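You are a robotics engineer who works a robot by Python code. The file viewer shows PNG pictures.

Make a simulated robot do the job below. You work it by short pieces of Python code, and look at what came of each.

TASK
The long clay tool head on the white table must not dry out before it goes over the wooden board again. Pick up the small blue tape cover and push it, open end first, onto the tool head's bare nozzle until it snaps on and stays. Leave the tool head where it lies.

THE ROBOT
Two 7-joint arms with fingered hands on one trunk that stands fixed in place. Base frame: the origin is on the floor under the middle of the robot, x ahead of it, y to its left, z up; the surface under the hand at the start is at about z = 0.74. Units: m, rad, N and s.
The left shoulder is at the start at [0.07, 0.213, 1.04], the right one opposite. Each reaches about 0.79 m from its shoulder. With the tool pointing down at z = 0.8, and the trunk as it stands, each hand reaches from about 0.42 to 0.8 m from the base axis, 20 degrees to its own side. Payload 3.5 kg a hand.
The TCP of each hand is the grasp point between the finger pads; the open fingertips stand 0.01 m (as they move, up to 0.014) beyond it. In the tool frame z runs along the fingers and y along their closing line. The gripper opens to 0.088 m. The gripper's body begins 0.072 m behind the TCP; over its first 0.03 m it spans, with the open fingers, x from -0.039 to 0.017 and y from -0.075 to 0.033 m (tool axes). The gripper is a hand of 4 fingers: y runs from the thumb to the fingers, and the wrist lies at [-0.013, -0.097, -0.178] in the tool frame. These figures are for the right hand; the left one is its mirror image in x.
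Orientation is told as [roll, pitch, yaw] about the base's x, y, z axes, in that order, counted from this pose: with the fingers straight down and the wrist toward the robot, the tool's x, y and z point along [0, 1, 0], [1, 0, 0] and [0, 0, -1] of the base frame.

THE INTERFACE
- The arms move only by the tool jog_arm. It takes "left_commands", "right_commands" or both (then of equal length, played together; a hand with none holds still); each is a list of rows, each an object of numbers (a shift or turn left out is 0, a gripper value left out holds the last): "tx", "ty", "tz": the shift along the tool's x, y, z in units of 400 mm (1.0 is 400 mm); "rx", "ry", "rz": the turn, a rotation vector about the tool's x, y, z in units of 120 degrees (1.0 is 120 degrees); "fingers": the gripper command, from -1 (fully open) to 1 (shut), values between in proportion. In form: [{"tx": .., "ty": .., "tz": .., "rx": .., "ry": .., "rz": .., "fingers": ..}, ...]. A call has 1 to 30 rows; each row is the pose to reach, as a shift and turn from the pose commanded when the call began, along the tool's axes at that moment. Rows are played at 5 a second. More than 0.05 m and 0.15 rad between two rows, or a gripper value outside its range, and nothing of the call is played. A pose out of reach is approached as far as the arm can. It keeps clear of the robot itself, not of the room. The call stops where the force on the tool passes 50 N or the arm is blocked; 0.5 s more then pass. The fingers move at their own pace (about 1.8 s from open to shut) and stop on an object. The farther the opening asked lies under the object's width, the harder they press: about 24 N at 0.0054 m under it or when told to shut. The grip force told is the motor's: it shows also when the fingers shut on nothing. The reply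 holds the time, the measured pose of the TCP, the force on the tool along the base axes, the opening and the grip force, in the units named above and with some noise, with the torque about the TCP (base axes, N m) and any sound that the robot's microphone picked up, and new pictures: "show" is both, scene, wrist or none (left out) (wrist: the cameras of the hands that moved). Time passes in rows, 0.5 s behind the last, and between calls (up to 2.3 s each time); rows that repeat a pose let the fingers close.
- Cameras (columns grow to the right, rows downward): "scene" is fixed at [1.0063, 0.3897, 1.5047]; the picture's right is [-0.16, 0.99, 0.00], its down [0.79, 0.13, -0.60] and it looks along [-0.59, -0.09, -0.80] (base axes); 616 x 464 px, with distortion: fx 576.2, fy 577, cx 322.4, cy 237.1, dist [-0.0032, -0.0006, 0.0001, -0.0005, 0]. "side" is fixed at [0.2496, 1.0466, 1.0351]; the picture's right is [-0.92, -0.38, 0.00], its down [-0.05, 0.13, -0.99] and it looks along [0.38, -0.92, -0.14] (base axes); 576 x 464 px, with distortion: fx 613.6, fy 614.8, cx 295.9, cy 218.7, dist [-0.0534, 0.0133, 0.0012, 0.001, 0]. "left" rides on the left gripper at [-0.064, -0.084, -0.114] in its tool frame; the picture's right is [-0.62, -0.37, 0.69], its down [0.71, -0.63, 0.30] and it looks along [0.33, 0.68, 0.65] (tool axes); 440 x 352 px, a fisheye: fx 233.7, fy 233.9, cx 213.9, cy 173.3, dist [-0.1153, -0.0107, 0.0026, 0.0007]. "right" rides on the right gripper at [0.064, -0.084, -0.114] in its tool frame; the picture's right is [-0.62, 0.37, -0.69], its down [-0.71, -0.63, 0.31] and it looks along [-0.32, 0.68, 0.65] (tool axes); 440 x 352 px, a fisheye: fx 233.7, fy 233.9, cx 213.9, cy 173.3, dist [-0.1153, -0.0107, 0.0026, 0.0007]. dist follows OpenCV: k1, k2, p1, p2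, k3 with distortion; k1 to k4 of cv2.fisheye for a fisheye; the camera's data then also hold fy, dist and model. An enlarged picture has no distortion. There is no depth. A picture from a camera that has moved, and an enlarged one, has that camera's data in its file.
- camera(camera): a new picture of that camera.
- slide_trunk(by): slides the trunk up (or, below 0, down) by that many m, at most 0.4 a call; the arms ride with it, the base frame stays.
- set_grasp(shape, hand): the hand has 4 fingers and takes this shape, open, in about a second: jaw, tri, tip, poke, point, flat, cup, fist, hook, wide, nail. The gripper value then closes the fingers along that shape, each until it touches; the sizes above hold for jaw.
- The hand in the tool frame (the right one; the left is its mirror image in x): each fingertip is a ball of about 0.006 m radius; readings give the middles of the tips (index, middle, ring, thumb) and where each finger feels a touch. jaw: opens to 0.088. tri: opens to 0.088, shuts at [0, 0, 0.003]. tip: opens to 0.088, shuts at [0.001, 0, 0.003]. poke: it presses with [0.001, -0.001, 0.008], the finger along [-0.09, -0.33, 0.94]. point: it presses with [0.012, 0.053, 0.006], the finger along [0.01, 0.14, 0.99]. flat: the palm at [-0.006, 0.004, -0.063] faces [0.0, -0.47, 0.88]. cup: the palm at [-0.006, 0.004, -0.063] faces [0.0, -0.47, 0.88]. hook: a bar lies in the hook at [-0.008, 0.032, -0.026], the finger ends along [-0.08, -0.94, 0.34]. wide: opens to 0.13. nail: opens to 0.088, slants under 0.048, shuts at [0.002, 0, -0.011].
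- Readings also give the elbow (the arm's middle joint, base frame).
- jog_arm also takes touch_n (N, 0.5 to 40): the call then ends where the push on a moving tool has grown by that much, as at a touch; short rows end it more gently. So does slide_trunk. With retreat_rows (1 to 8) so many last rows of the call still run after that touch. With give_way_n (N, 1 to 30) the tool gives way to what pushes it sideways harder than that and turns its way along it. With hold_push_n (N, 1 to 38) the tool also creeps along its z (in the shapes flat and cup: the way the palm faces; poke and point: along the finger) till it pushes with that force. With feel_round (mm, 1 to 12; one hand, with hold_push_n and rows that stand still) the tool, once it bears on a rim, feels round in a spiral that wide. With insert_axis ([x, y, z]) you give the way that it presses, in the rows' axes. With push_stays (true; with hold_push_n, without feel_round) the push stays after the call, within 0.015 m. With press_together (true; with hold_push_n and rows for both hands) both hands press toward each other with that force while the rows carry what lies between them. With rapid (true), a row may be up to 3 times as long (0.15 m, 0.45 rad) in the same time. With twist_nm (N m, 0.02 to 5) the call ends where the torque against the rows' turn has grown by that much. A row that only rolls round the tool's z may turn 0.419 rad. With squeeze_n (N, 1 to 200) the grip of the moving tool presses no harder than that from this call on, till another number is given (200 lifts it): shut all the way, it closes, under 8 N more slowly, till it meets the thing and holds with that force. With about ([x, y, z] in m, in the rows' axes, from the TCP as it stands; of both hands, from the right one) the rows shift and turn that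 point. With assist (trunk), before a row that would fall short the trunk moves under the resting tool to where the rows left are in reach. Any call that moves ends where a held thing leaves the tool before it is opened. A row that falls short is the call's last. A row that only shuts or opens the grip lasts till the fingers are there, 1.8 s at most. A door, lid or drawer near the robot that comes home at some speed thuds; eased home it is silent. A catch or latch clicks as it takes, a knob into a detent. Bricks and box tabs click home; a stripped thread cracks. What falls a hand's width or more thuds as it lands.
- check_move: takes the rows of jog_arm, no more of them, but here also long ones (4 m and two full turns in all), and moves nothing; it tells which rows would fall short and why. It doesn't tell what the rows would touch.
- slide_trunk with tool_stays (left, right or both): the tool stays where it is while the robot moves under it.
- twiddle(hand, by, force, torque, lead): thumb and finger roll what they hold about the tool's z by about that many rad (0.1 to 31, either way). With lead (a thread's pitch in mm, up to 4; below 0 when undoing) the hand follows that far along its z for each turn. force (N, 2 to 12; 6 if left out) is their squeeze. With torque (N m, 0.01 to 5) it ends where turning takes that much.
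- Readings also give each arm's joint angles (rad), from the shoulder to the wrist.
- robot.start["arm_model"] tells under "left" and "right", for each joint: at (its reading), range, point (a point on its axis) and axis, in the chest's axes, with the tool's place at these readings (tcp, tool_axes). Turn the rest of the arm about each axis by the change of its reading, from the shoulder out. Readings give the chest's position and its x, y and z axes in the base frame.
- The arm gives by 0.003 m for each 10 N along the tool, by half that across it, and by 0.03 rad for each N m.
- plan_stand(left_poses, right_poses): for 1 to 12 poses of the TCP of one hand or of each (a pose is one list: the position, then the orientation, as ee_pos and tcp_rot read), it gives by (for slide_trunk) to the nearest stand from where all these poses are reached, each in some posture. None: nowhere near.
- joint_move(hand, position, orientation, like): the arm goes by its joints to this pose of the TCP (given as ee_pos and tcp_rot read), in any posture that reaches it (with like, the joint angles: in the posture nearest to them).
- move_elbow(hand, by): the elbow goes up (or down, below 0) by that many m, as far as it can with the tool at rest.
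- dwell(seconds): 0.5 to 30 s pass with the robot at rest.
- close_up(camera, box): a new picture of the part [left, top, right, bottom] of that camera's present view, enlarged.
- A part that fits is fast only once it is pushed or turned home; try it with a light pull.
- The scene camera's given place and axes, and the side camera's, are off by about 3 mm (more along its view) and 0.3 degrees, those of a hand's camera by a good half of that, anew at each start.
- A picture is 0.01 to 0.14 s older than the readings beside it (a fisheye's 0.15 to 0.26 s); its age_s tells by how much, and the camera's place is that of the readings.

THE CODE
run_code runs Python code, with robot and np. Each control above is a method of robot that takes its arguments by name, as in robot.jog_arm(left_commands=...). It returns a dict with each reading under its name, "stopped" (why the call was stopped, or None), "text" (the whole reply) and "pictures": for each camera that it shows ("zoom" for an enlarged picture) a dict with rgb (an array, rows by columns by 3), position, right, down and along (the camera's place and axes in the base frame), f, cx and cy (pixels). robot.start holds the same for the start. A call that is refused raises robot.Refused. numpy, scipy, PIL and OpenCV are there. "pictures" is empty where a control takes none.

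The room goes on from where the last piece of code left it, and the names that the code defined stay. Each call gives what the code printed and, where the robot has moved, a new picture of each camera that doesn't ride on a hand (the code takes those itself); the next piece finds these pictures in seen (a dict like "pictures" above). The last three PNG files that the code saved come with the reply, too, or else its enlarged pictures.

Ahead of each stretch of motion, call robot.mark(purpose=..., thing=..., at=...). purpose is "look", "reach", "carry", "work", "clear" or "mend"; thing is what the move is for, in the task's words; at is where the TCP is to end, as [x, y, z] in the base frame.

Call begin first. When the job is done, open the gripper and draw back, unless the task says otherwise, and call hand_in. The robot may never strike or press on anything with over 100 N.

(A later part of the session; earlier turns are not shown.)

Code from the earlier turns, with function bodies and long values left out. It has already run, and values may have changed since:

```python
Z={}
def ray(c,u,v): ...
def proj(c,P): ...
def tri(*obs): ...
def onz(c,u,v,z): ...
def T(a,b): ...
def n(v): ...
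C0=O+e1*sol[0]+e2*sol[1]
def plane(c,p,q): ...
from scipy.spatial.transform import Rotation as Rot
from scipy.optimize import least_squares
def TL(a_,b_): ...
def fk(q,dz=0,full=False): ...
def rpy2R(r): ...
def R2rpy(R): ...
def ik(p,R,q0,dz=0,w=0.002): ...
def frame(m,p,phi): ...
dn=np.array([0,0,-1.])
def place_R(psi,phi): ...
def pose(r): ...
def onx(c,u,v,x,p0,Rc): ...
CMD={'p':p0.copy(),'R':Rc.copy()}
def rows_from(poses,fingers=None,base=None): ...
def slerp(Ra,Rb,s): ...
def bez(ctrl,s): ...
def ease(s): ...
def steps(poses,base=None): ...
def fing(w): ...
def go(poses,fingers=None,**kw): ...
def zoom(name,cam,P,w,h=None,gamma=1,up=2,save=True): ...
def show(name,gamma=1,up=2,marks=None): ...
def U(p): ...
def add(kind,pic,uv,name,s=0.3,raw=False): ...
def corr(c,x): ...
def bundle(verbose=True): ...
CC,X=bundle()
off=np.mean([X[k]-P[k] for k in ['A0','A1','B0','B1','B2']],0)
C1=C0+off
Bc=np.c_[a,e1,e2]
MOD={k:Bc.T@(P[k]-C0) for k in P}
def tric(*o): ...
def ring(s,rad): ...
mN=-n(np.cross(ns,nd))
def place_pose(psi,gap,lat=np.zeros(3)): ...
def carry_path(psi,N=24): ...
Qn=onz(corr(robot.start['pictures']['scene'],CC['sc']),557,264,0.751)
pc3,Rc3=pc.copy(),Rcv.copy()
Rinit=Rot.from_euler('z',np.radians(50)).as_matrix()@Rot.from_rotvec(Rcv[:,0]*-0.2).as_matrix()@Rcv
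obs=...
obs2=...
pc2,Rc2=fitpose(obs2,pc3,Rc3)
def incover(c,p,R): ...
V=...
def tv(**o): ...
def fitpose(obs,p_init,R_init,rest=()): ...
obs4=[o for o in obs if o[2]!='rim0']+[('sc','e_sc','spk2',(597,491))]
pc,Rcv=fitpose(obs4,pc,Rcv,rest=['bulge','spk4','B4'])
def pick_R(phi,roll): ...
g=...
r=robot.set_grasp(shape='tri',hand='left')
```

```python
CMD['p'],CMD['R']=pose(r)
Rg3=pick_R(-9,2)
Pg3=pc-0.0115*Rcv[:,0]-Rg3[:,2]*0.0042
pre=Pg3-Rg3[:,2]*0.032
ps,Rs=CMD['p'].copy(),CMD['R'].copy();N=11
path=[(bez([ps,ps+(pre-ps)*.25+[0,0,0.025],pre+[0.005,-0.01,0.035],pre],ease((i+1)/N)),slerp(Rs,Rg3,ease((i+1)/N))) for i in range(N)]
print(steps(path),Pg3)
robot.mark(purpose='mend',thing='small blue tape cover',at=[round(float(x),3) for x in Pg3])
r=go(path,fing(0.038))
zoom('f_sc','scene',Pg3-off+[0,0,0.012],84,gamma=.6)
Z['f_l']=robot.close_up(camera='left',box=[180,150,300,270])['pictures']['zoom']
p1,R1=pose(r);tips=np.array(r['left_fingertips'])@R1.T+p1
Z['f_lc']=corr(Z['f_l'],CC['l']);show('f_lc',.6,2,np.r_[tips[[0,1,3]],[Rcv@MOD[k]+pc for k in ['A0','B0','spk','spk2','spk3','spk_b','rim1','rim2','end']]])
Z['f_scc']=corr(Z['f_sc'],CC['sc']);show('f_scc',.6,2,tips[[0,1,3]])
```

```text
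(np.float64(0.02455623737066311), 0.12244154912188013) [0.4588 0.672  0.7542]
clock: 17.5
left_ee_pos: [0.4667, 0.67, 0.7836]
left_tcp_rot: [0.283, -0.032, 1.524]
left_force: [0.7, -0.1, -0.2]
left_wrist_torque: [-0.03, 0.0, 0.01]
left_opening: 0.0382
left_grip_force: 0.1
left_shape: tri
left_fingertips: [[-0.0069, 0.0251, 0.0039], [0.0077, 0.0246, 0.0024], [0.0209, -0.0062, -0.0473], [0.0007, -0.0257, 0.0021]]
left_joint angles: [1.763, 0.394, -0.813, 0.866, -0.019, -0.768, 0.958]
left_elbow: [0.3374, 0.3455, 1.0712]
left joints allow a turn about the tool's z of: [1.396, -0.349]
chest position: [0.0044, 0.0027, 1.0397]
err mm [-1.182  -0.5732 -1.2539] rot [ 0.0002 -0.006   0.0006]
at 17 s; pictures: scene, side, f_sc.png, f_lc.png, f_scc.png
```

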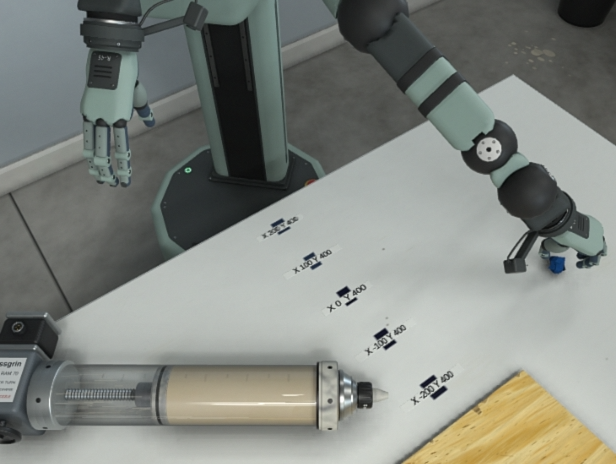

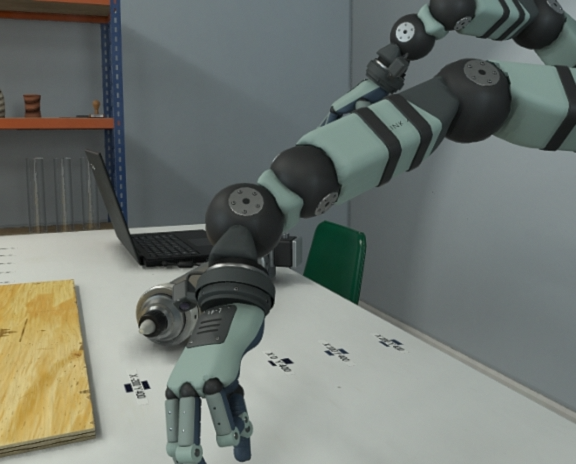

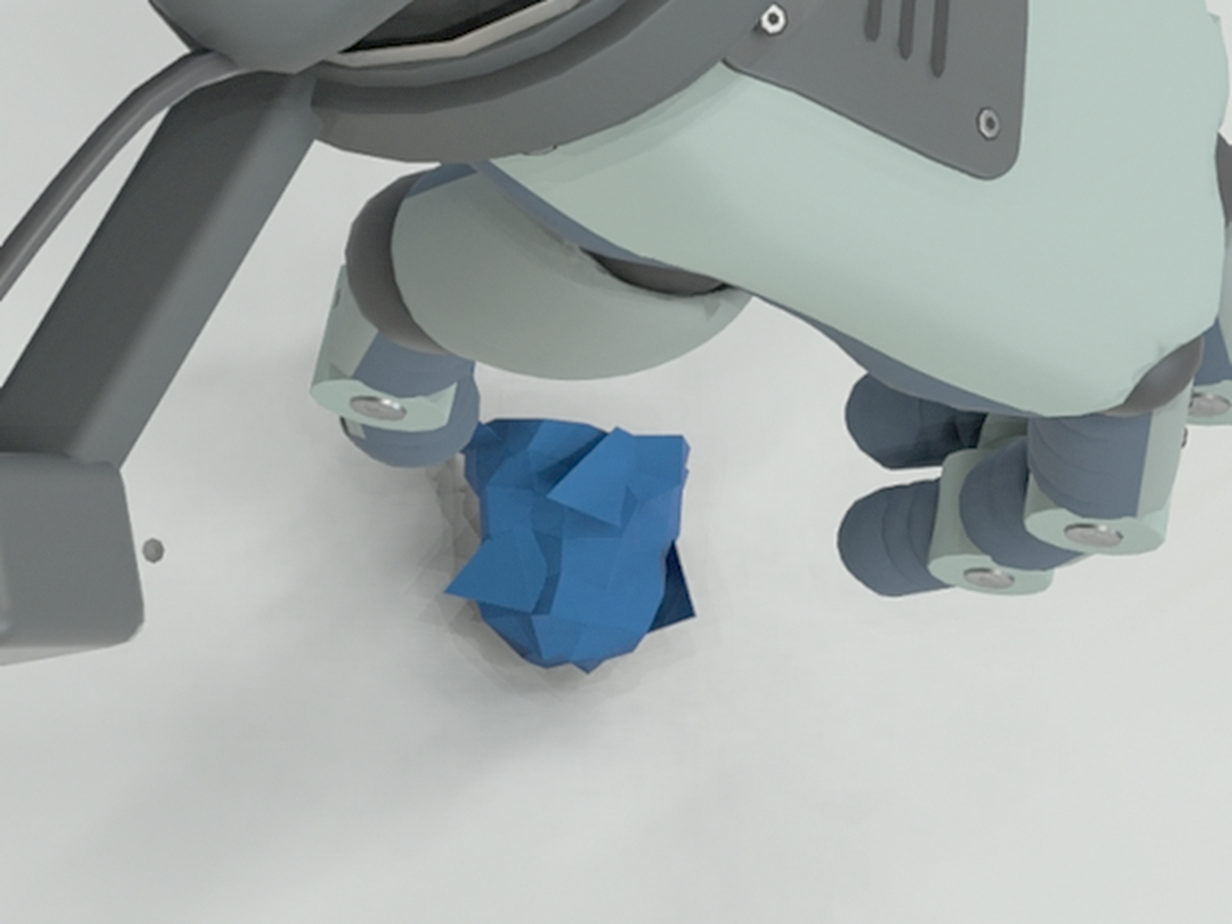

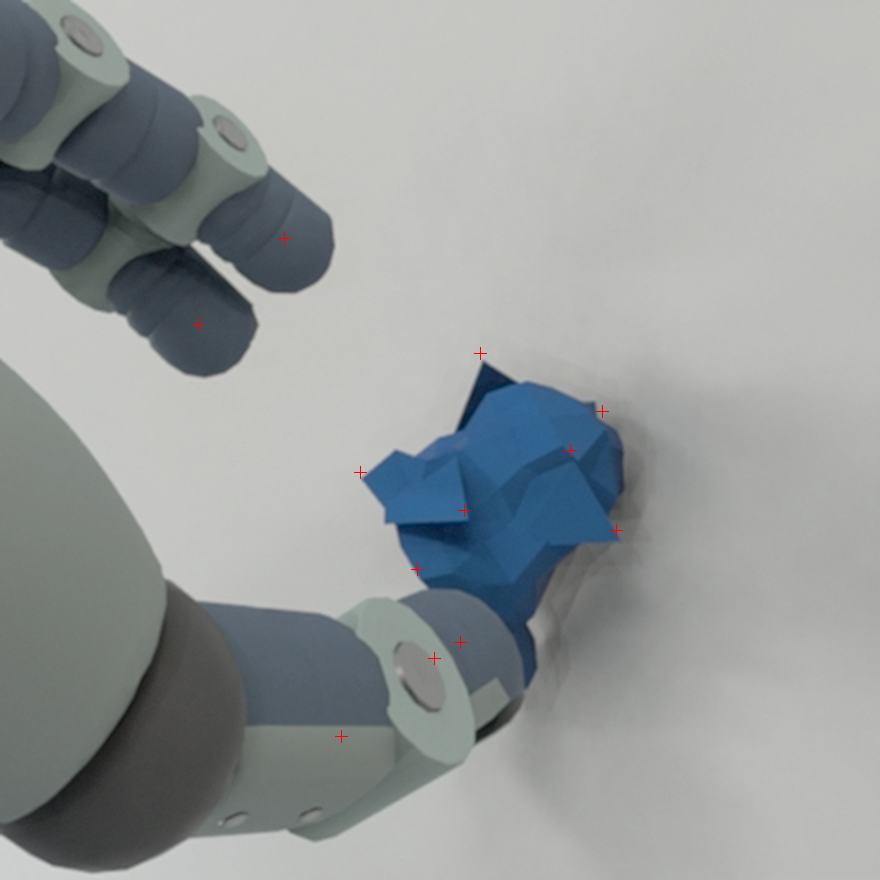

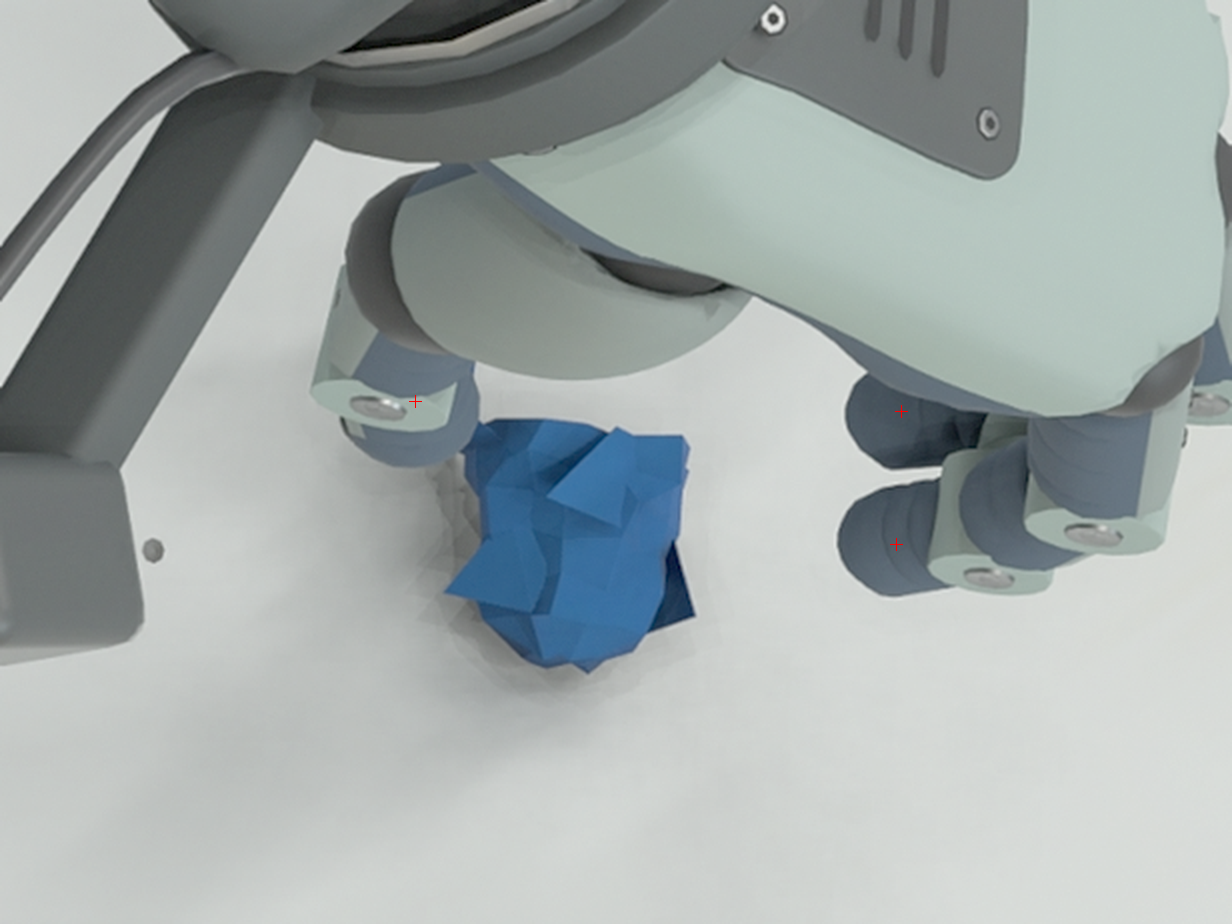

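```python
obs5=obs4+[('l','f_l',k,uv) for k,uv in {'spk':(621,541),'spk2':(468,519),'spk3':(484,361),'spk_b':(574,459),'rim2':(362,479)}.items()]
pc,Rcv=fitpose(obs5,pc,Rcv,rest=['spk4','B4'])
print('mouth',pc,'axis',Rcv[:,0],'yaw',np.degrees(np.arctan2(Rcv[1,0],Rcv[0,0])),'pitch',np.degrees(np.arcsin(Rcv[2,0])),'up in cover',Rcv[2])
print('spk4 in 1sd',proj(V['1sd'],MOD['spk4'])*2)
for nm,o in {'r1':dict(v1sd=(551,790),v2sd=(592,683)),'r2':dict(v1sd=(445,790),v2sd=(533,622)),'r3':dict(v1sd=(565,738),v2sd=(592,683)),'r4':dict(v1sd=(621,767),v2sd=(700,667)),'r5':dict(v1sd=(585,730),v2sd=(700,667)),'r6':dict(v1sd=(470,718),v2sd=(604,667)),'r7':dict(v1sd=(513,768),v2sd=(580,652))}.items():
    q,e=tv(**o);print(nm,(q*1000).round(1),e,'r',round(np.hypot(*q[1:])*1000,1),'th',round(np.degrees(np.arctan2(q[1],q[2]))))
```

```text
{'scA0': [-0.2, 0.0], 'scA1': [0.1, -0.2], 'scA2': [0.2, -0.0], 'scA4': [-0.0, -0.1], 'scB0': [-0.1, 0.0], 'scB1': [-0.0, -0.2], 'scB2': [0.0, 0.0], 'scspk': [0.0, -0.2], 'scspk_b': [-0.2, 0.1], 'scspk3': [-0.3, -0.1], 'scrim1': [-0.1, -0.0], 'scrim2': [-0.6, -0.2], 'scspk2': [-0.2, -0.2], 'lspk': [-0.3, -0.8], 'lspk2': [0.1, -0.5], 'lspk3': [-0.0, -0.3], 'lspk_b': [-0.1, -0.4], 'lrim2': [0.3, -0.3]} [-0.959  -1.1012]
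mouth [0.446  0.673  0.7536] axis [-0.8997  0.0296  0.4354] yaw 178.1126897803474 pitch 25.812880398956338 up in cover [ 0.4354 -0.8976  0.0683]
spk4 in 1sd [[636.1095 645.6041]]
r1 [ 4.7 -1.9 -8. ] [0.16, 0.16] r 8.2 th -166
r2 [ 0.7 -5.5 -8.7] [0.09, 0.09] r 10.3 th -148
r3 [ 4.6 -1.6 -6.8] [1.32, 1.32] r 7.0 th -167
r4 [ 6.4  1.4 -4.6] [1.95, 1.95] r 4.8 th 163
r5 [12.5 -2.9 -0. ] [1.37, 1.37] r 2.9 th -90
r6 [ 16.8 -10.6   1.9] [0.62, 0.62] r 10.8 th -80
r7 [ 3.4 -3.3 -7.2] [0.22, 0.22] r 7.9 th -156
at 17 s; pictures: none, as the robot has not moved
```

```python
pcu=pc+np.array([0.0004,-0.0002,0.0006])
Rg3=pick_R(-9,2)
Pg3=pcu-0.0108*Rcv[:,0]-Rg3@np.array([0.0003,-0.0005,0.0032+0.0008])
tgt=Pg3+np.array([0.0009,0.0004,0.0006])
ps,Rs=CMD['p'].copy(),CMD['R'].copy();N=4
path=[(ps+(tgt-ps)*s,slerp(Rs,Rg3,s)) for s in [0.3,0.62,0.87,1]]
robot.mark(purpose='mend',thing='small blue tape cover',at=[round(float(x),3) for x in Pg3])
r=go(path,fing(0.034),touch_n=3)
p1,R1=pose(r);tips=np.array(r['left_fingertips'])@R1.T+p1
for t in [0,1,3]: print('tip in cover frame',Rcv.T@(tips[t]-pcu),tips[t][2].round(4))
zoom('g_sc','scene',Pg3-off,76,gamma=.6)
Z['g_l']=robot.close_up(camera='left',box=[180,160,280,260])['pictures']['zoom'];show('g_l',.6)
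```

```text
clock: 19.9
left_ee_pos: [0.4578, 0.6728, 0.7526]
left_tcp_rot: [0.295, -0.028, 1.526]
left_force: [0.0, 0.0, -0.7]
left_wrist_torque: [0.03, -0.03, 0.0]
left_opening: 0.0333
left_grip_force: 0.1
left_shape: tri
left_fingertips: [[-0.0066, 0.0226, 0.0038], [0.0078, 0.0228, 0.0025], [0.0209, -0.0062, -0.0473], [0.0003, -0.0225, 0.0025]]
left_joint angles: [1.693, 0.419, -0.78, 0.843, -0.009, -0.737, 0.974]
left_elbow: [0.3304, 0.351, 1.0516]
left joints allow a turn about the tool's z of: [1.222, -0.349]
chest position: [0.0044, 0.0028, 1.0397]
err mm [-0.6911 -0.4095 -1.2859] rot [-0.0034  0.0015  0.0034]
tip in cover frame [-0.018  -0.0032 -0.0229] 0.7477
tip in cover frame [-0.0036 -0.0023 -0.0231] 0.7531
tip in cover frame [-0.0111  0.0014  0.022 ] 0.7497
at 20 s; pictures: scene, side, g_sc.png, g_l.png
```

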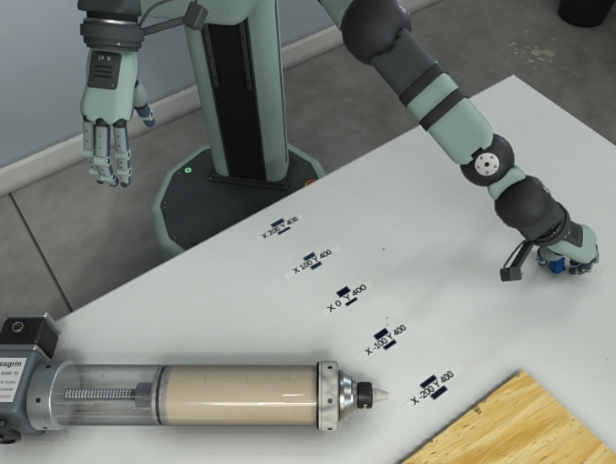

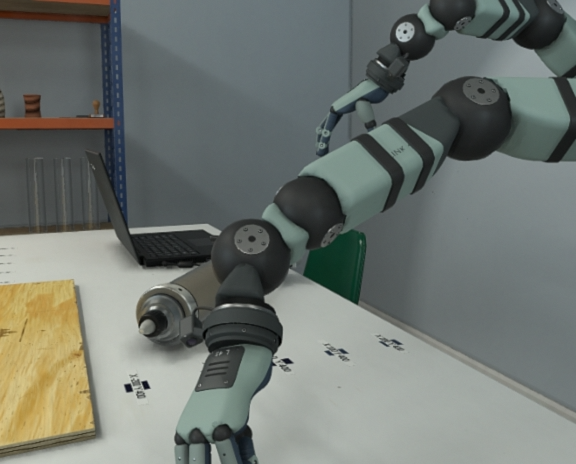

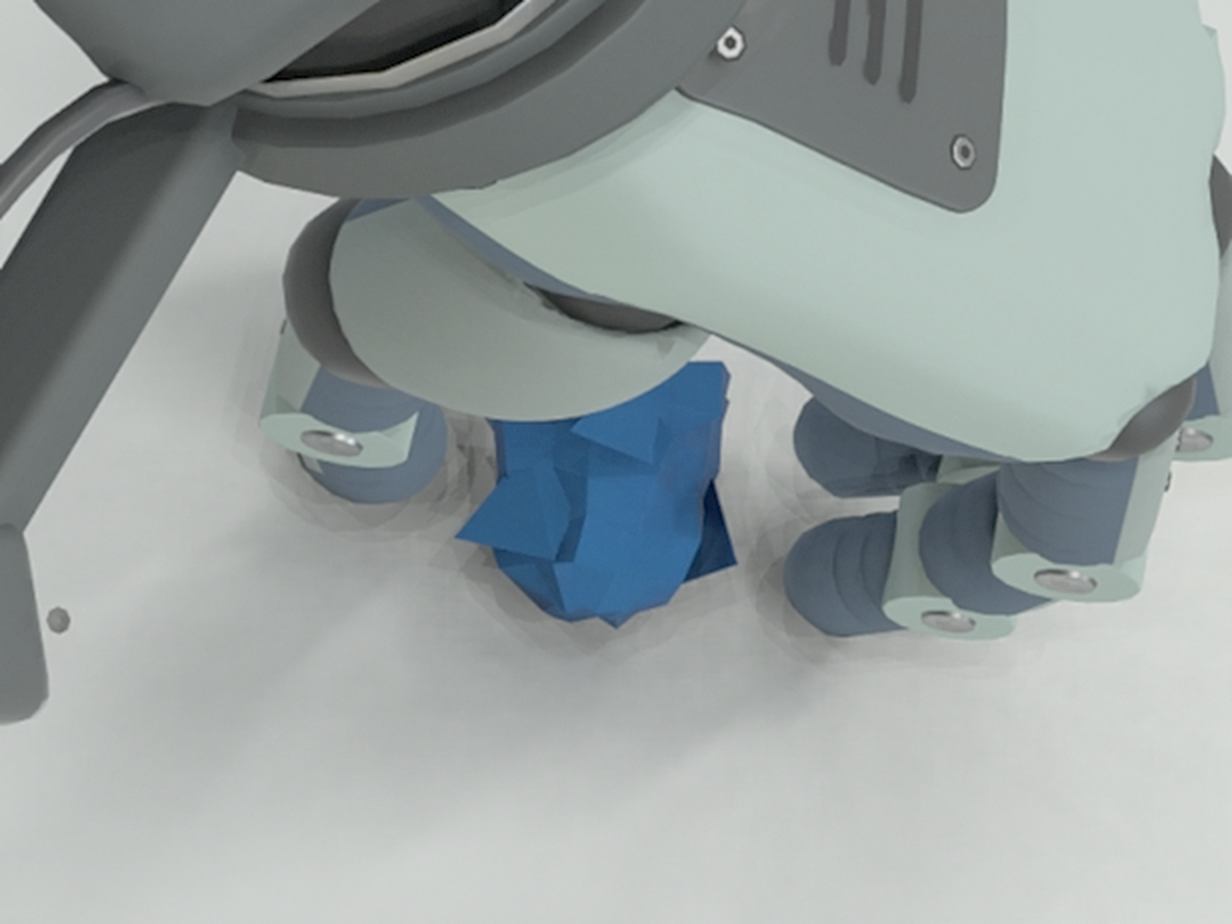

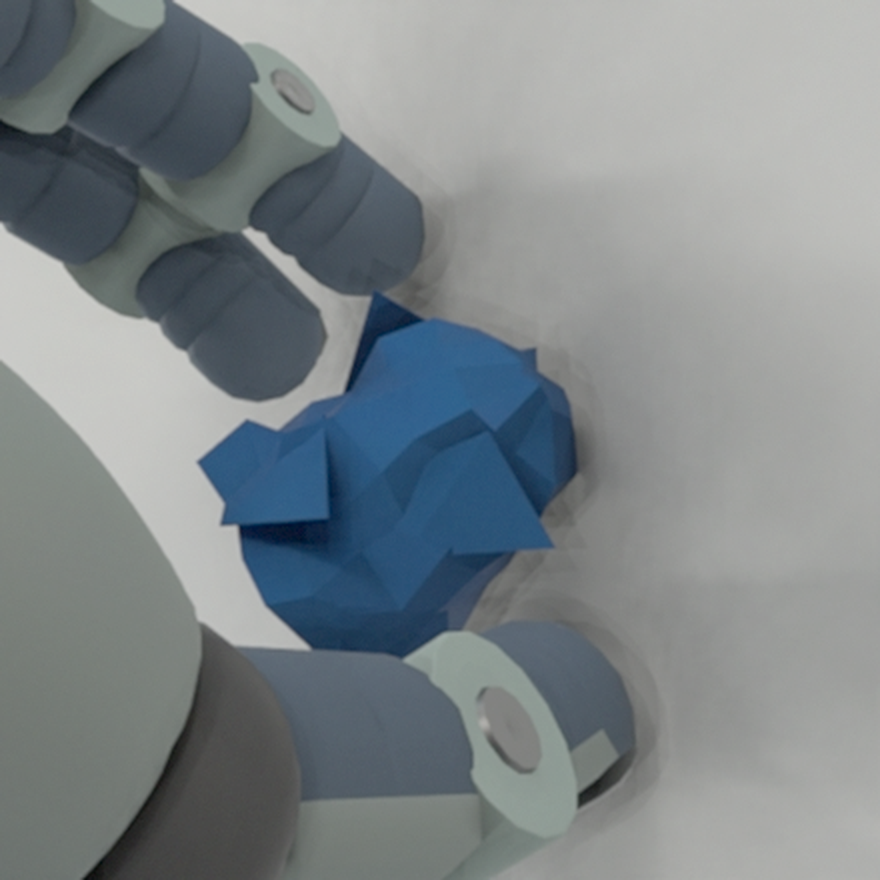

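```python
robot.mark(purpose='reach',thing='small blue tape cover',at=[round(float(x),3) for x in Pg3])
r=go([(CMD['p'],CMD['R'])],1.0,squeeze_n=2.5)
zoom('h_sc','scene',Pg3-off,76,gamma=.6)
Z['h_l']=robot.close_up(camera='left',box=[180,160,280,260])['pictures']['zoom'];show('h_l',.6)
```

```text
clock: 21.2
left_ee_pos: [0.4581, 0.6728, 0.7537]
left_tcp_rot: [0.295, -0.028, 1.526]
left_force: [1.1, -0.3, -0.2]
left_mean force: [0.15, 0.12, 0.03]
left_wrist_torque: [0.0, 0.01, 0.0]
left_opening: 0.0145
left_grip_force: 2.1
left_shape: tri
left_fingertips: [[-0.0074, 0.011, 0.0045], [0.0067, 0.0123, 0.0028], [0.0212, -0.0058, -0.0484], [0.0007, -0.0173, 0.0032]]
left_touch: [[-0.0086, 0.0078, 0.0037], [0.0092, 0.0091, 0.0032], -, [0.0007, -0.0122, 0.0023]]
left_joint angles: [1.693, 0.419, -0.78, 0.84, -0.009, -0.738, 0.974]
left_elbow: [0.3304, 0.351, 1.0516]
left joints allow a turn about the tool's z of: [1.222, -0.349]
chest position: [0.0044, 0.0028, 1.0397]
err mm [-0.3911 -0.4095 -0.1859] rot [-0.0034  0.0015  0.0034]
at 21 s; pictures: scene, side, h_sc.png, h_l.png
```

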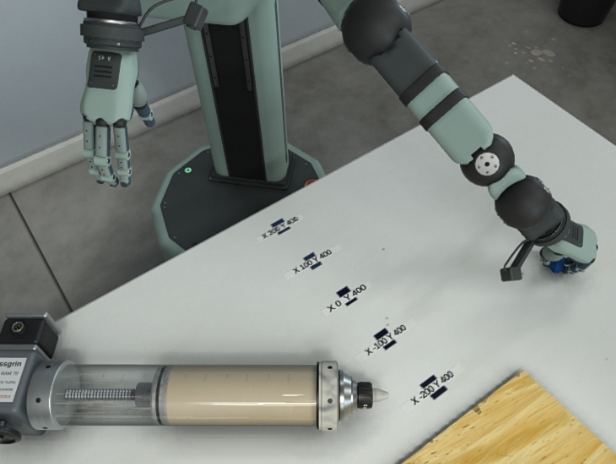

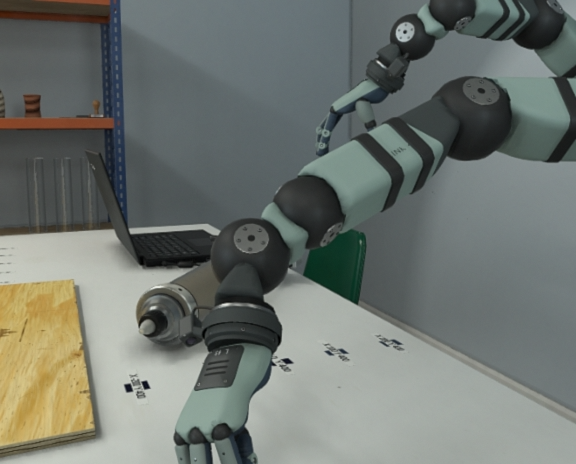

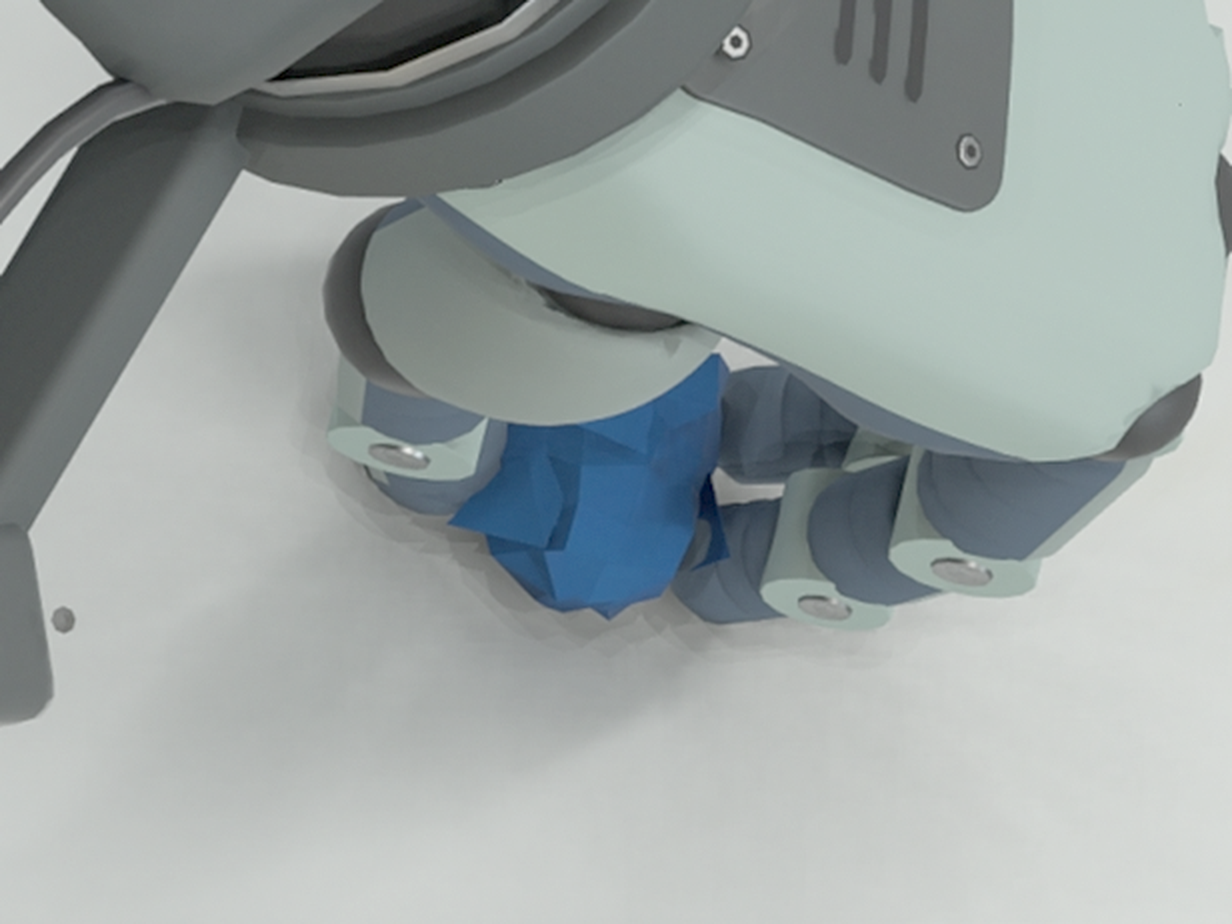

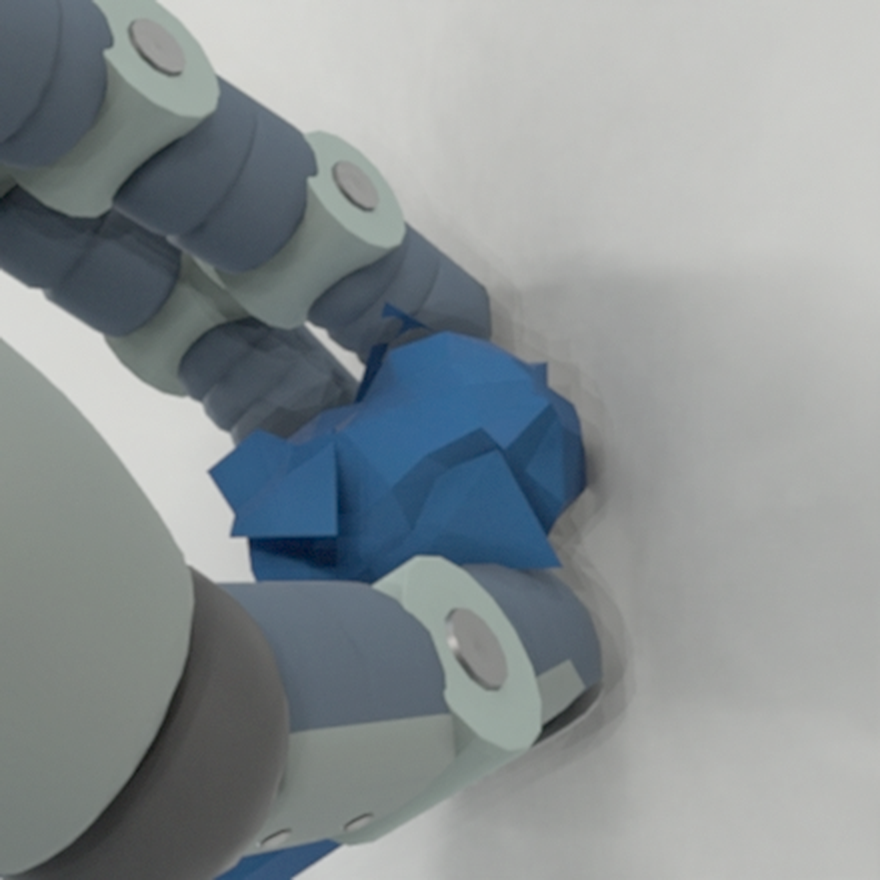

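```python
robot.mark(purpose='carry',thing='small blue tape cover',at=[0.715,0.451,0.781])
ps,Rs=CMD['p'].copy(),CMD['R'].copy()
path=[(ps+[0,0,h],Rs) for h in [0.002,0.005,0.010,0.017,0.025]]
r=go(path,1.0,squeeze_n=2.5)
zoom('i_sc','scene',Pg3-off+[0,0,0.02],76,gamma=.6)
Z['i_l']=robot.close_up(camera='left',box=[180,160,280,260])['pictures']['zoom'];show('i_l',.6)
```

```text
clock: 22.7
left_ee_pos: [0.4576, 0.6717, 0.7782]
left_tcp_rot: [0.293, -0.029, 1.526]
left_force: [0.0, 0.4, 0.0]
left_wrist_torque: [0.0, -0.02, 0.04]
left_opening: 0.0111
left_grip_force: 2.6
left_shape: tri
left_fingertips: [[-0.0083, 0.0095, 0.0038], [0.0067, 0.0123, 0.0028], [0.0212, -0.0046, -0.0497], [-0.0017, -0.0178, 0.0029]]
left_touch: [[-0.0077, 0.006, 0.0031], [0.008, 0.0075, 0.003], -, [-0.0007, -0.0119, 0.0034]]
left_joint angles: [1.763, 0.398, -0.81, 0.895, -0.012, -0.744, 0.944]
left_elbow: [0.3312, 0.3427, 1.072]
left joints allow a turn about the tool's z of: [1.396, -0.349]
chest position: [0.0043, 0.0027, 1.0397]
err mm [-0.8911 -1.5095 -0.6859] rot [-0.0025 -0.0006  0.0033]
at 23 s; pictures: scene, side, i_sc.png, i_l.png
```

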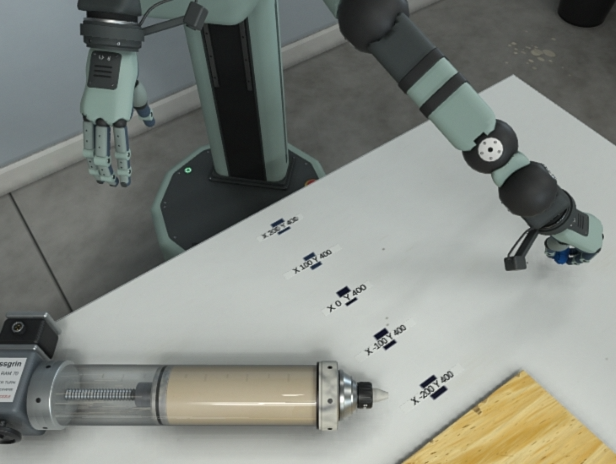

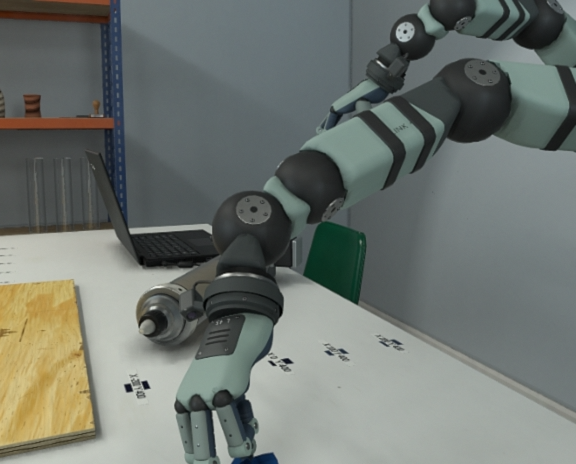

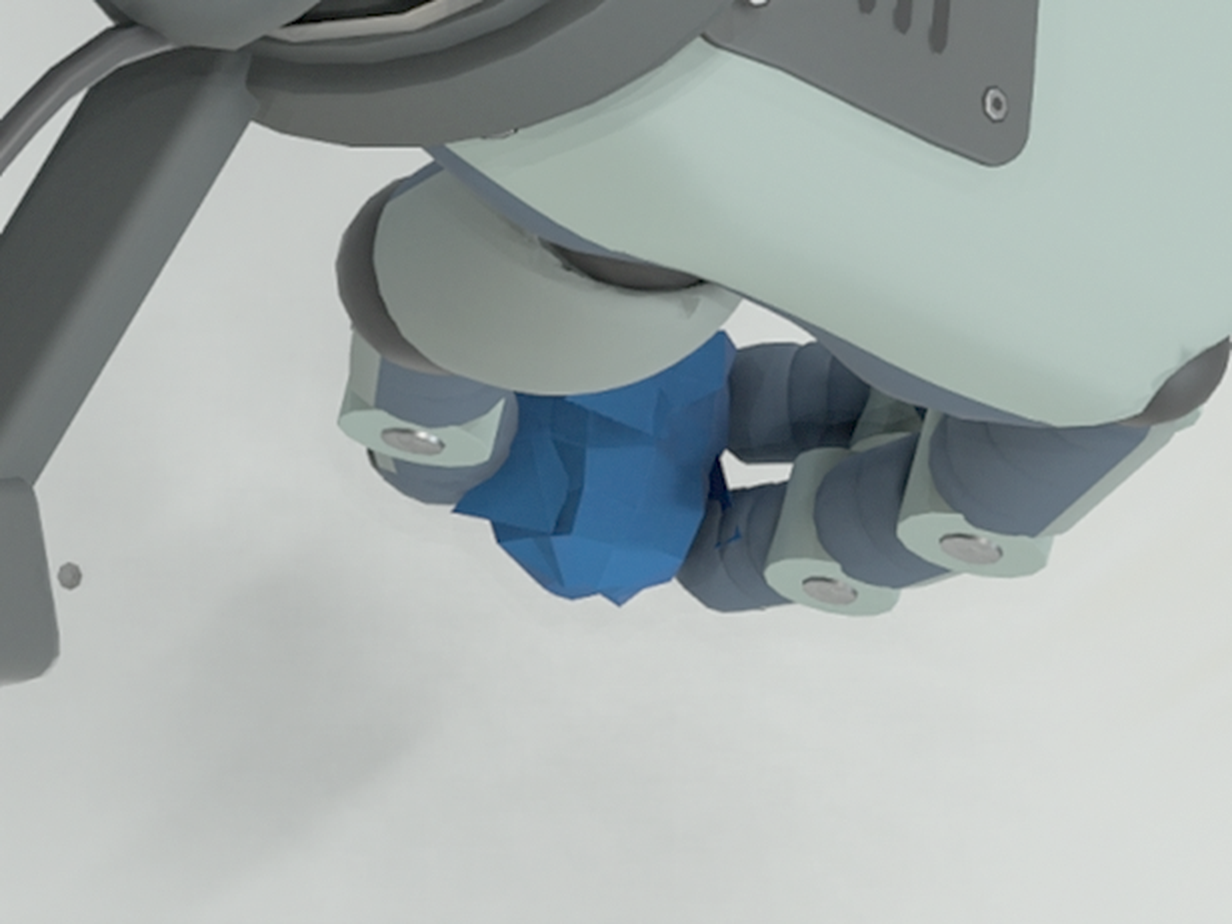

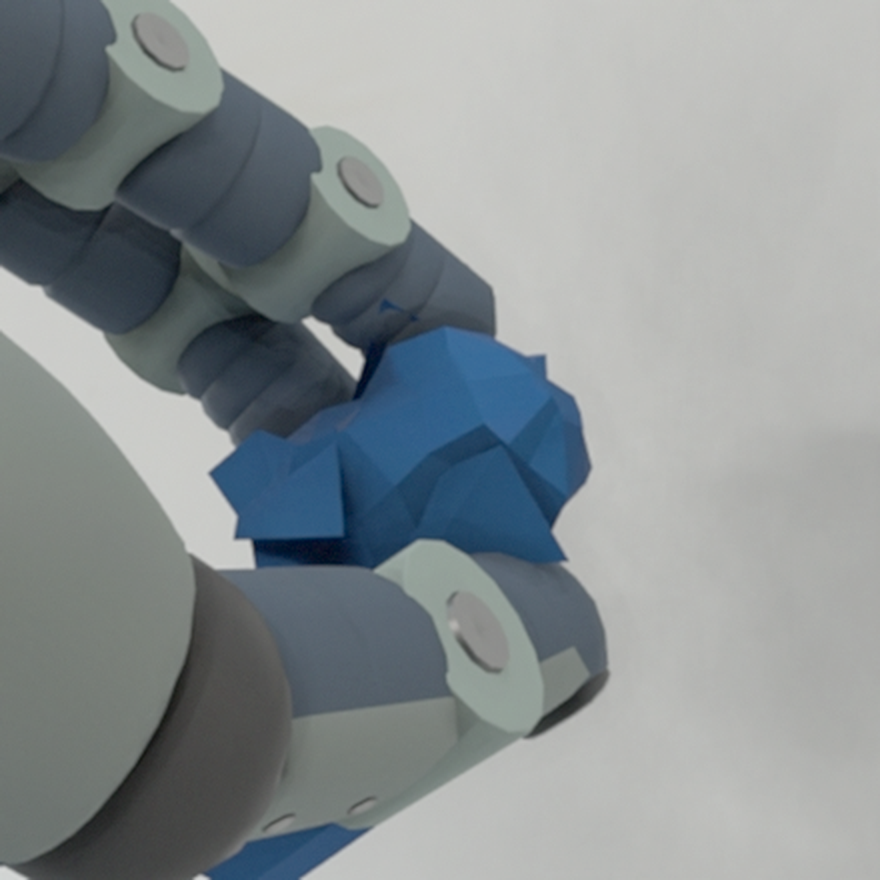

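```python
Z['i_sd']=robot.close_up(camera='side',box=[215,415,290,464])['pictures']['zoom'];show('i_sd',.6)
obs6=[('l','i_l',k,uv) for k,uv in {'spk':(567,561),'spk2':(344,537),'spk3':(383,299),'spk_b':(510,445),'rim2':(208,473)}.items()]+[('sc','i_sc',k,uv) for k,uv in {'spk':(452,512),'spk_b':(554,534),'spk3':(741,538),'rim2':(722,330)}.items()]
pc6,Rc6=fitpose(obs6,pc+[0,0,0.025],Rcv)
p1,R1=pose(r)
Hp=R1.T@(pc6-p1);HR=R1.T@Rc6;print('in tool',Hp,HR)
for t in [0,1,3]: print('tip in cover frame',Rc6.T@(R1@np.array(r['left_fingertips'][t])+p1-pc6))
print({k:(proj(corr(Z['i_sd'],CC['sd']),Rc6@MOD[k]+pc6)[0]*2).round() for k in ['A0','A1','A2','B0','B1']})
HAND=np.array([[-0.007,0.02,0.01],[0.007,0.02,0.01],[0.014,0.028,-0.012],[-0.012,0.034,-0.03],[0.014,0.036,-0.027],[0.028,0.03,-0.03],[-0.015,0.034,-0.07],[0.03,0.033,-0.07],[0,-0.022,0.009],[0.013,-0.02,-0.125],[-0.064,-0.084,-0.114],[-0.085,-0.1,-0.12],[0.03,-0.018,0.01],[0.013,-0.07,-0.205]])
def carry_path(psi,N=24,gap=0.012):
    pe,Re=place_pose(psi,gap);ps,Rs=CMD['p'],CMD['R']
    ctrl=[ps,ps+[0.02,-0.01,0.05],(ps+pe)/2+[-0.01,0.0,0.05],pe-0.07*mN+[-0.04,0,0.025],pe-0.045*mN,pe]
    out=[]
    for i in range(N):
        s=(i+1)/N;u=np.clip(s/0.9,0,1)
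        out.append((bez(ctrl,ease(s)),slerp(Rs,Re,0.55*u+0.45*(3*u*u-2*u**3))))
    return out
PSI=72
path=carry_path(PSI,24);print(steps(path))
q=np.array(r['left_joint angles'])
for p,R in path:
    q,ep,er=ik(p,R,q);print(p,round((HAND@R.T+p)[:,2].min()-.74,3),q.round(2),round(ep,4))
print(robot.check_move(left_commands=rows_from(path+[place_pose(PSI,-0.022)]))['text'])
```

```text
{'lspk': [0.2, 0.6], 'lspk2': [-0.3, 0.0], 'lspk3': [-0.1, 0.4], 'lspk_b': [-0.4, 0.3], 'lrim2': [-0.9, 0.6], 'scspk': [0.2, 0.6], 'scspk_b': [0.0, 0.8], 'scspk3': [0.0, 0.5], 'scrim2': [0.2, 0.5]} []
in tool [ 0.0094 -0.0025 -0.0037] [[ 0.9777  0.2091 -0.0216]
 [-0.0057 -0.0766 -0.997 ]
 [-0.2101  0.9749 -0.0737]]
tip in cover frame [-0.0189  0.0027 -0.0121]
tip in cover frame [-0.0041  0.0046 -0.0152]
tip in cover frame [-0.0121  0.0052  0.015 ]
{'A0': array([817., 516.]), 'A1': array([887., 625.]), 'A2': array([935., 765.]), 'B0': array([545., 613.]), 'B1': array([616., 717.])}
(np.float64(0.025431926441412112), 0.13392989312429363)
[0.4605 0.672  0.7832] 0.032 [ 1.77  0.43 -0.78  0.85 -0.01 -0.78  0.97] 0.0
[0.464  0.6696 0.7885] 0.037 [ 1.79  0.45 -0.76  0.83  0.   -0.82  1.01] 0.0
[0.4695 0.6655 0.7943] 0.043 [ 1.82  0.46 -0.72  0.82  0.02 -0.85  1.06] 0.0
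[0.4772 0.6592 0.8002] 0.048 [ 1.85  0.48 -0.69  0.81  0.03 -0.88  1.11] 0.0
[0.4875 0.6508 0.8055] 0.053 [ 1.87  0.49 -0.64  0.79  0.06 -0.92  1.18] 0.0
[0.5004 0.6401 0.81  ] 0.057 [ 1.89  0.5  -0.59  0.78  0.09 -0.95  1.25] 0.0
[0.5157 0.6276 0.8134] 0.059 [ 1.91  0.5  -0.52  0.76  0.12 -0.97  1.33] 0.0
[0.5332 0.6136 0.8154] 0.059 [ 1.92  0.5  -0.45  0.75  0.15 -0.98  1.42] 0.0
[0.5522 0.5987 0.816 ] 0.059 [ 1.92  0.51 -0.38  0.73  0.19 -0.99  1.52] 0.0
[0.5723 0.5835 0.8153] 0.057 [ 1.91  0.5  -0.3   0.71  0.22 -0.98  1.62] 0.0
[0.5928 0.5685 0.8133] 0.053 [ 1.9   0.5  -0.21  0.69  0.25 -0.95  1.73] 0.0
[0.6129 0.5541 0.8103] 0.049 [ 1.88  0.5  -0.13  0.67  0.29 -0.92  1.83] 0.0
[0.632  0.5406 0.8065] 0.045 [ 1.85  0.49 -0.05  0.66  0.31 -0.87  1.94] 0.0
[0.6497 0.5281 0.8023] 0.04 [ 1.83  0.49  0.03  0.64  0.34 -0.82  2.04] 0.0
[0.6654 0.5167 0.7979] 0.035 [ 1.8   0.48  0.11  0.63  0.36 -0.75  2.14] 0.0
[0.679  0.5063 0.7936] 0.03 [ 1.78  0.47  0.18  0.63  0.38 -0.68  2.23] 0.0
[0.6904 0.4968 0.7897] 0.026 [ 1.76  0.47  0.24  0.64  0.39 -0.6   2.32] 0.0
[0.6995 0.488  0.7864] 0.023 [ 1.75  0.46  0.3   0.65  0.41 -0.53  2.4 ] 0.0
[0.7065 0.4799 0.7837] 0.02 [ 1.74  0.46  0.34  0.67  0.43 -0.45  2.48] 0.0
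[0.7116 0.4725 0.7817] 0.016 [ 1.73  0.45  0.39  0.69  0.44 -0.37  2.55] 0.0
[0.7151 0.4656 0.7804] 0.014 [ 1.73  0.45  0.42  0.72  0.45 -0.31  2.61] 0.0
[0.7174 0.4596 0.7796] 0.013 [ 1.72  0.44  0.44  0.73  0.46 -0.27  2.64] 0.0
[0.7188 0.4545 0.7793] 0.012 [ 1.72  0.44  0.44  0.73  0.47 -0.27  2.65] 0.0
[0.7196 0.4506 0.7792] 0.012 [ 1.72  0.43  0.45  0.74  0.47 -0.26  2.65] 0.0
every row is in reach
left fingertips at the last pose, as now bent (base frame): [[0.723, 0.426, 0.769], [0.727, 0.411, 0.766], [0.69, 0.38, 0.798], [0.733, 0.42, 0.795]]
at 23 s; pictures: scene, side, i_sd.png
```

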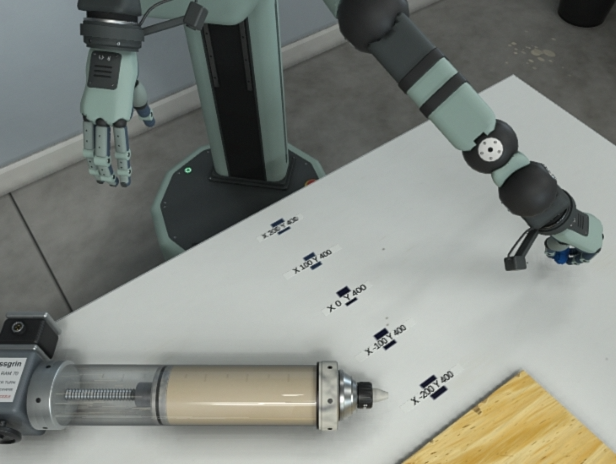

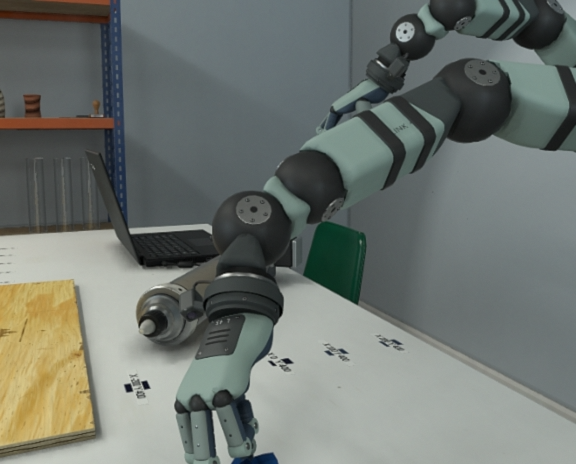

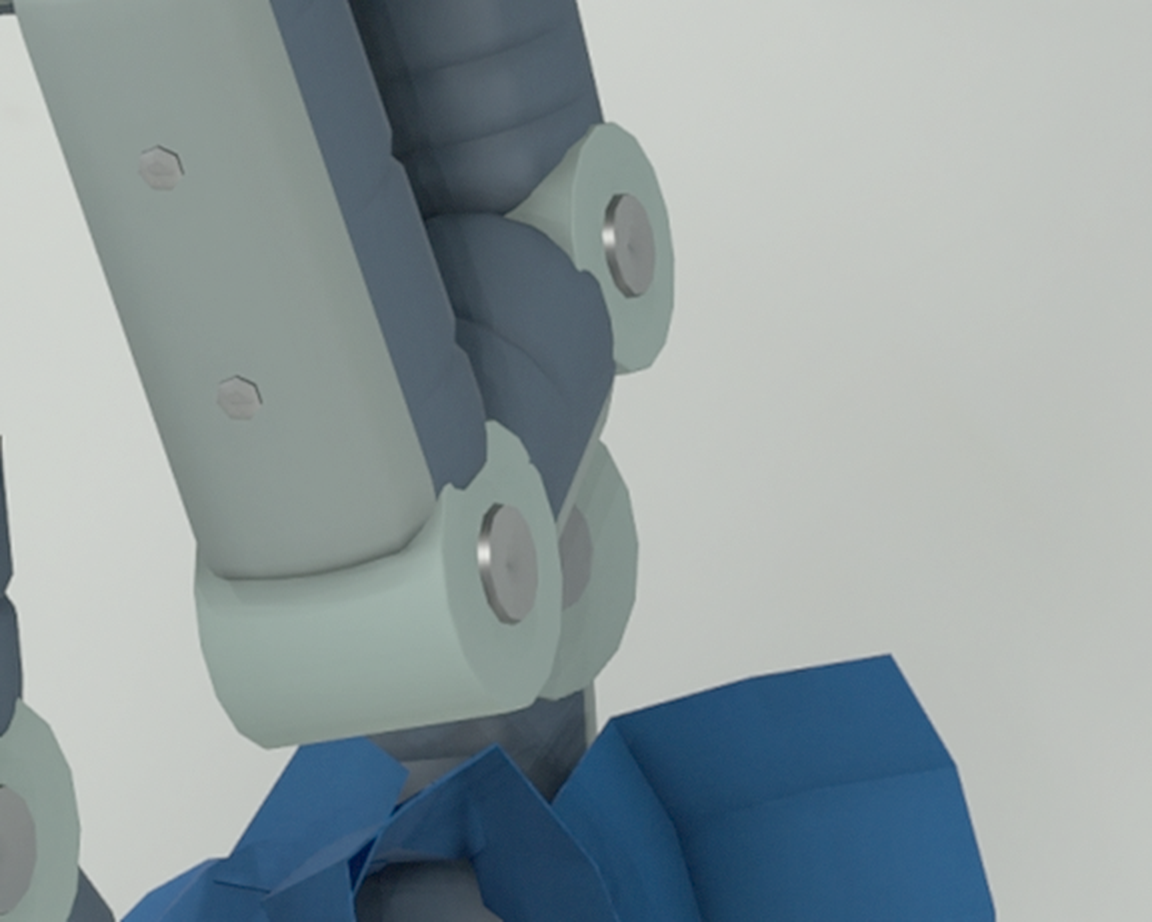

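```python
obs6+=[('sd','i_sd',k,uv) for k,uv in {'A0':(891,655),'A1':(955,765),'B0':(612,717),'B1':(676,826),'rim1':(497,745)}.items()]
pc6,Rc6=fitpose(obs6,pc6,Rc6)
Hp=R1.T@(pc6-p1);HR=R1.T@Rc6;print('in tool',Hp,HR)
for t in [0,1,3]: print('tip in cover frame',Rc6.T@(R1@np.array(r['left_fingertips'][t])+p1-pc6))
path=carry_path(PSI,24,gap=0.014);print(steps(path),min((HAND@R.T+p)[:,2].min()-.74 for p,R in path))
ck=robot.check_move(left_commands=rows_from(path+[place_pose(PSI,-0.022)]))['text'];print(ck)
assert ck.startswith('every row')
robot.mark(purpose='carry',thing='small blue tape cover',at=[round(float(x),3) for x in path[-1][0]])
r=go(path[:9],1.0,squeeze_n=2.2)
Z['j_l']=robot.close_up(camera='left',box=[180,160,280,260])['pictures']['zoom'];show('j_l',.6)
```

```text
{'lspk': [0.4, 1.5], 'lspk2': [0.1, 1.8], 'lspk3': [0.3, 1.6], 'lspk_b': [-0.3, 1.6], 'lrim2': [0.4, 1.9], 'scspk': [0.5, -0.1], 'scspk_b': [0.2, -0.2], 'scspk3': [0.2, -0.2], 'scrim2': [0.3, -0.1], 'sdA0': [-0.4, 0.1], 'sdA1': [-0.6, 0.2], 'sdB0': [-0.6, 0.1], 'sdB1': [-0.7, 0.0], 'sdrim1': [-0.6, -0.4]} []
in tool [ 0.011  -0.0009  0.0011] [[ 0.9919  0.1261  0.0157]
 [ 0.0222 -0.0502 -0.9985]
 [-0.1251  0.9907 -0.0526]]
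tip in cover frame [-0.0192 -0.0002 -0.0108]
tip in cover frame [-0.0042  0.0005 -0.0133]
tip in cover frame [-0.0132  0.0011  0.0166]
(np.float64(0.025009387961453827), 0.1320713129223389) 0.015554792070298862
every row is in reach
left fingertips at the last pose, as now bent (base frame): [[0.72, 0.426, 0.771], [0.723, 0.411, 0.769], [0.684, 0.384, 0.802], [0.729, 0.421, 0.797]]
clock: 24.9
left_ee_pos: [0.5521, 0.5996, 0.8161]
left_tcp_rot: [-0.159, 0.385, 2.168]
left_force: [0.0, 0.1, -0.6]
left_wrist_torque: [-0.01, 0.04, 0.0]
left_opening: 0.0098
left_grip_force: 2.2
left_shape: tri
left_fingertips: [[-0.0083, 0.0095, 0.0038], [0.0068, 0.0135, 0.0034], [0.0212, -0.0046, -0.0497], [0.0003, -0.0164, 0.0036]]
left_touch: [[-0.0087, 0.0053, 0.0033], [0.0078, 0.0086, 0.004], -, [0.0001, -0.0117, 0.0023]]
left_joint angles: [1.925, 0.527, -0.36, 0.703, 0.19, -1.035, 1.478]
left_elbow: [0.3145, 0.3713, 1.1007]
left joints allow a turn about the tool's z of: [2.094, -0.175]
chest position: [0.0045, 0.0027, 1.0397]
err mm [ 1.2996  0.0288 -0.877 ] rot [-0.0054 -0.0045  0.0086]
at 25 s; pictures: scene, side, j_l.png
```

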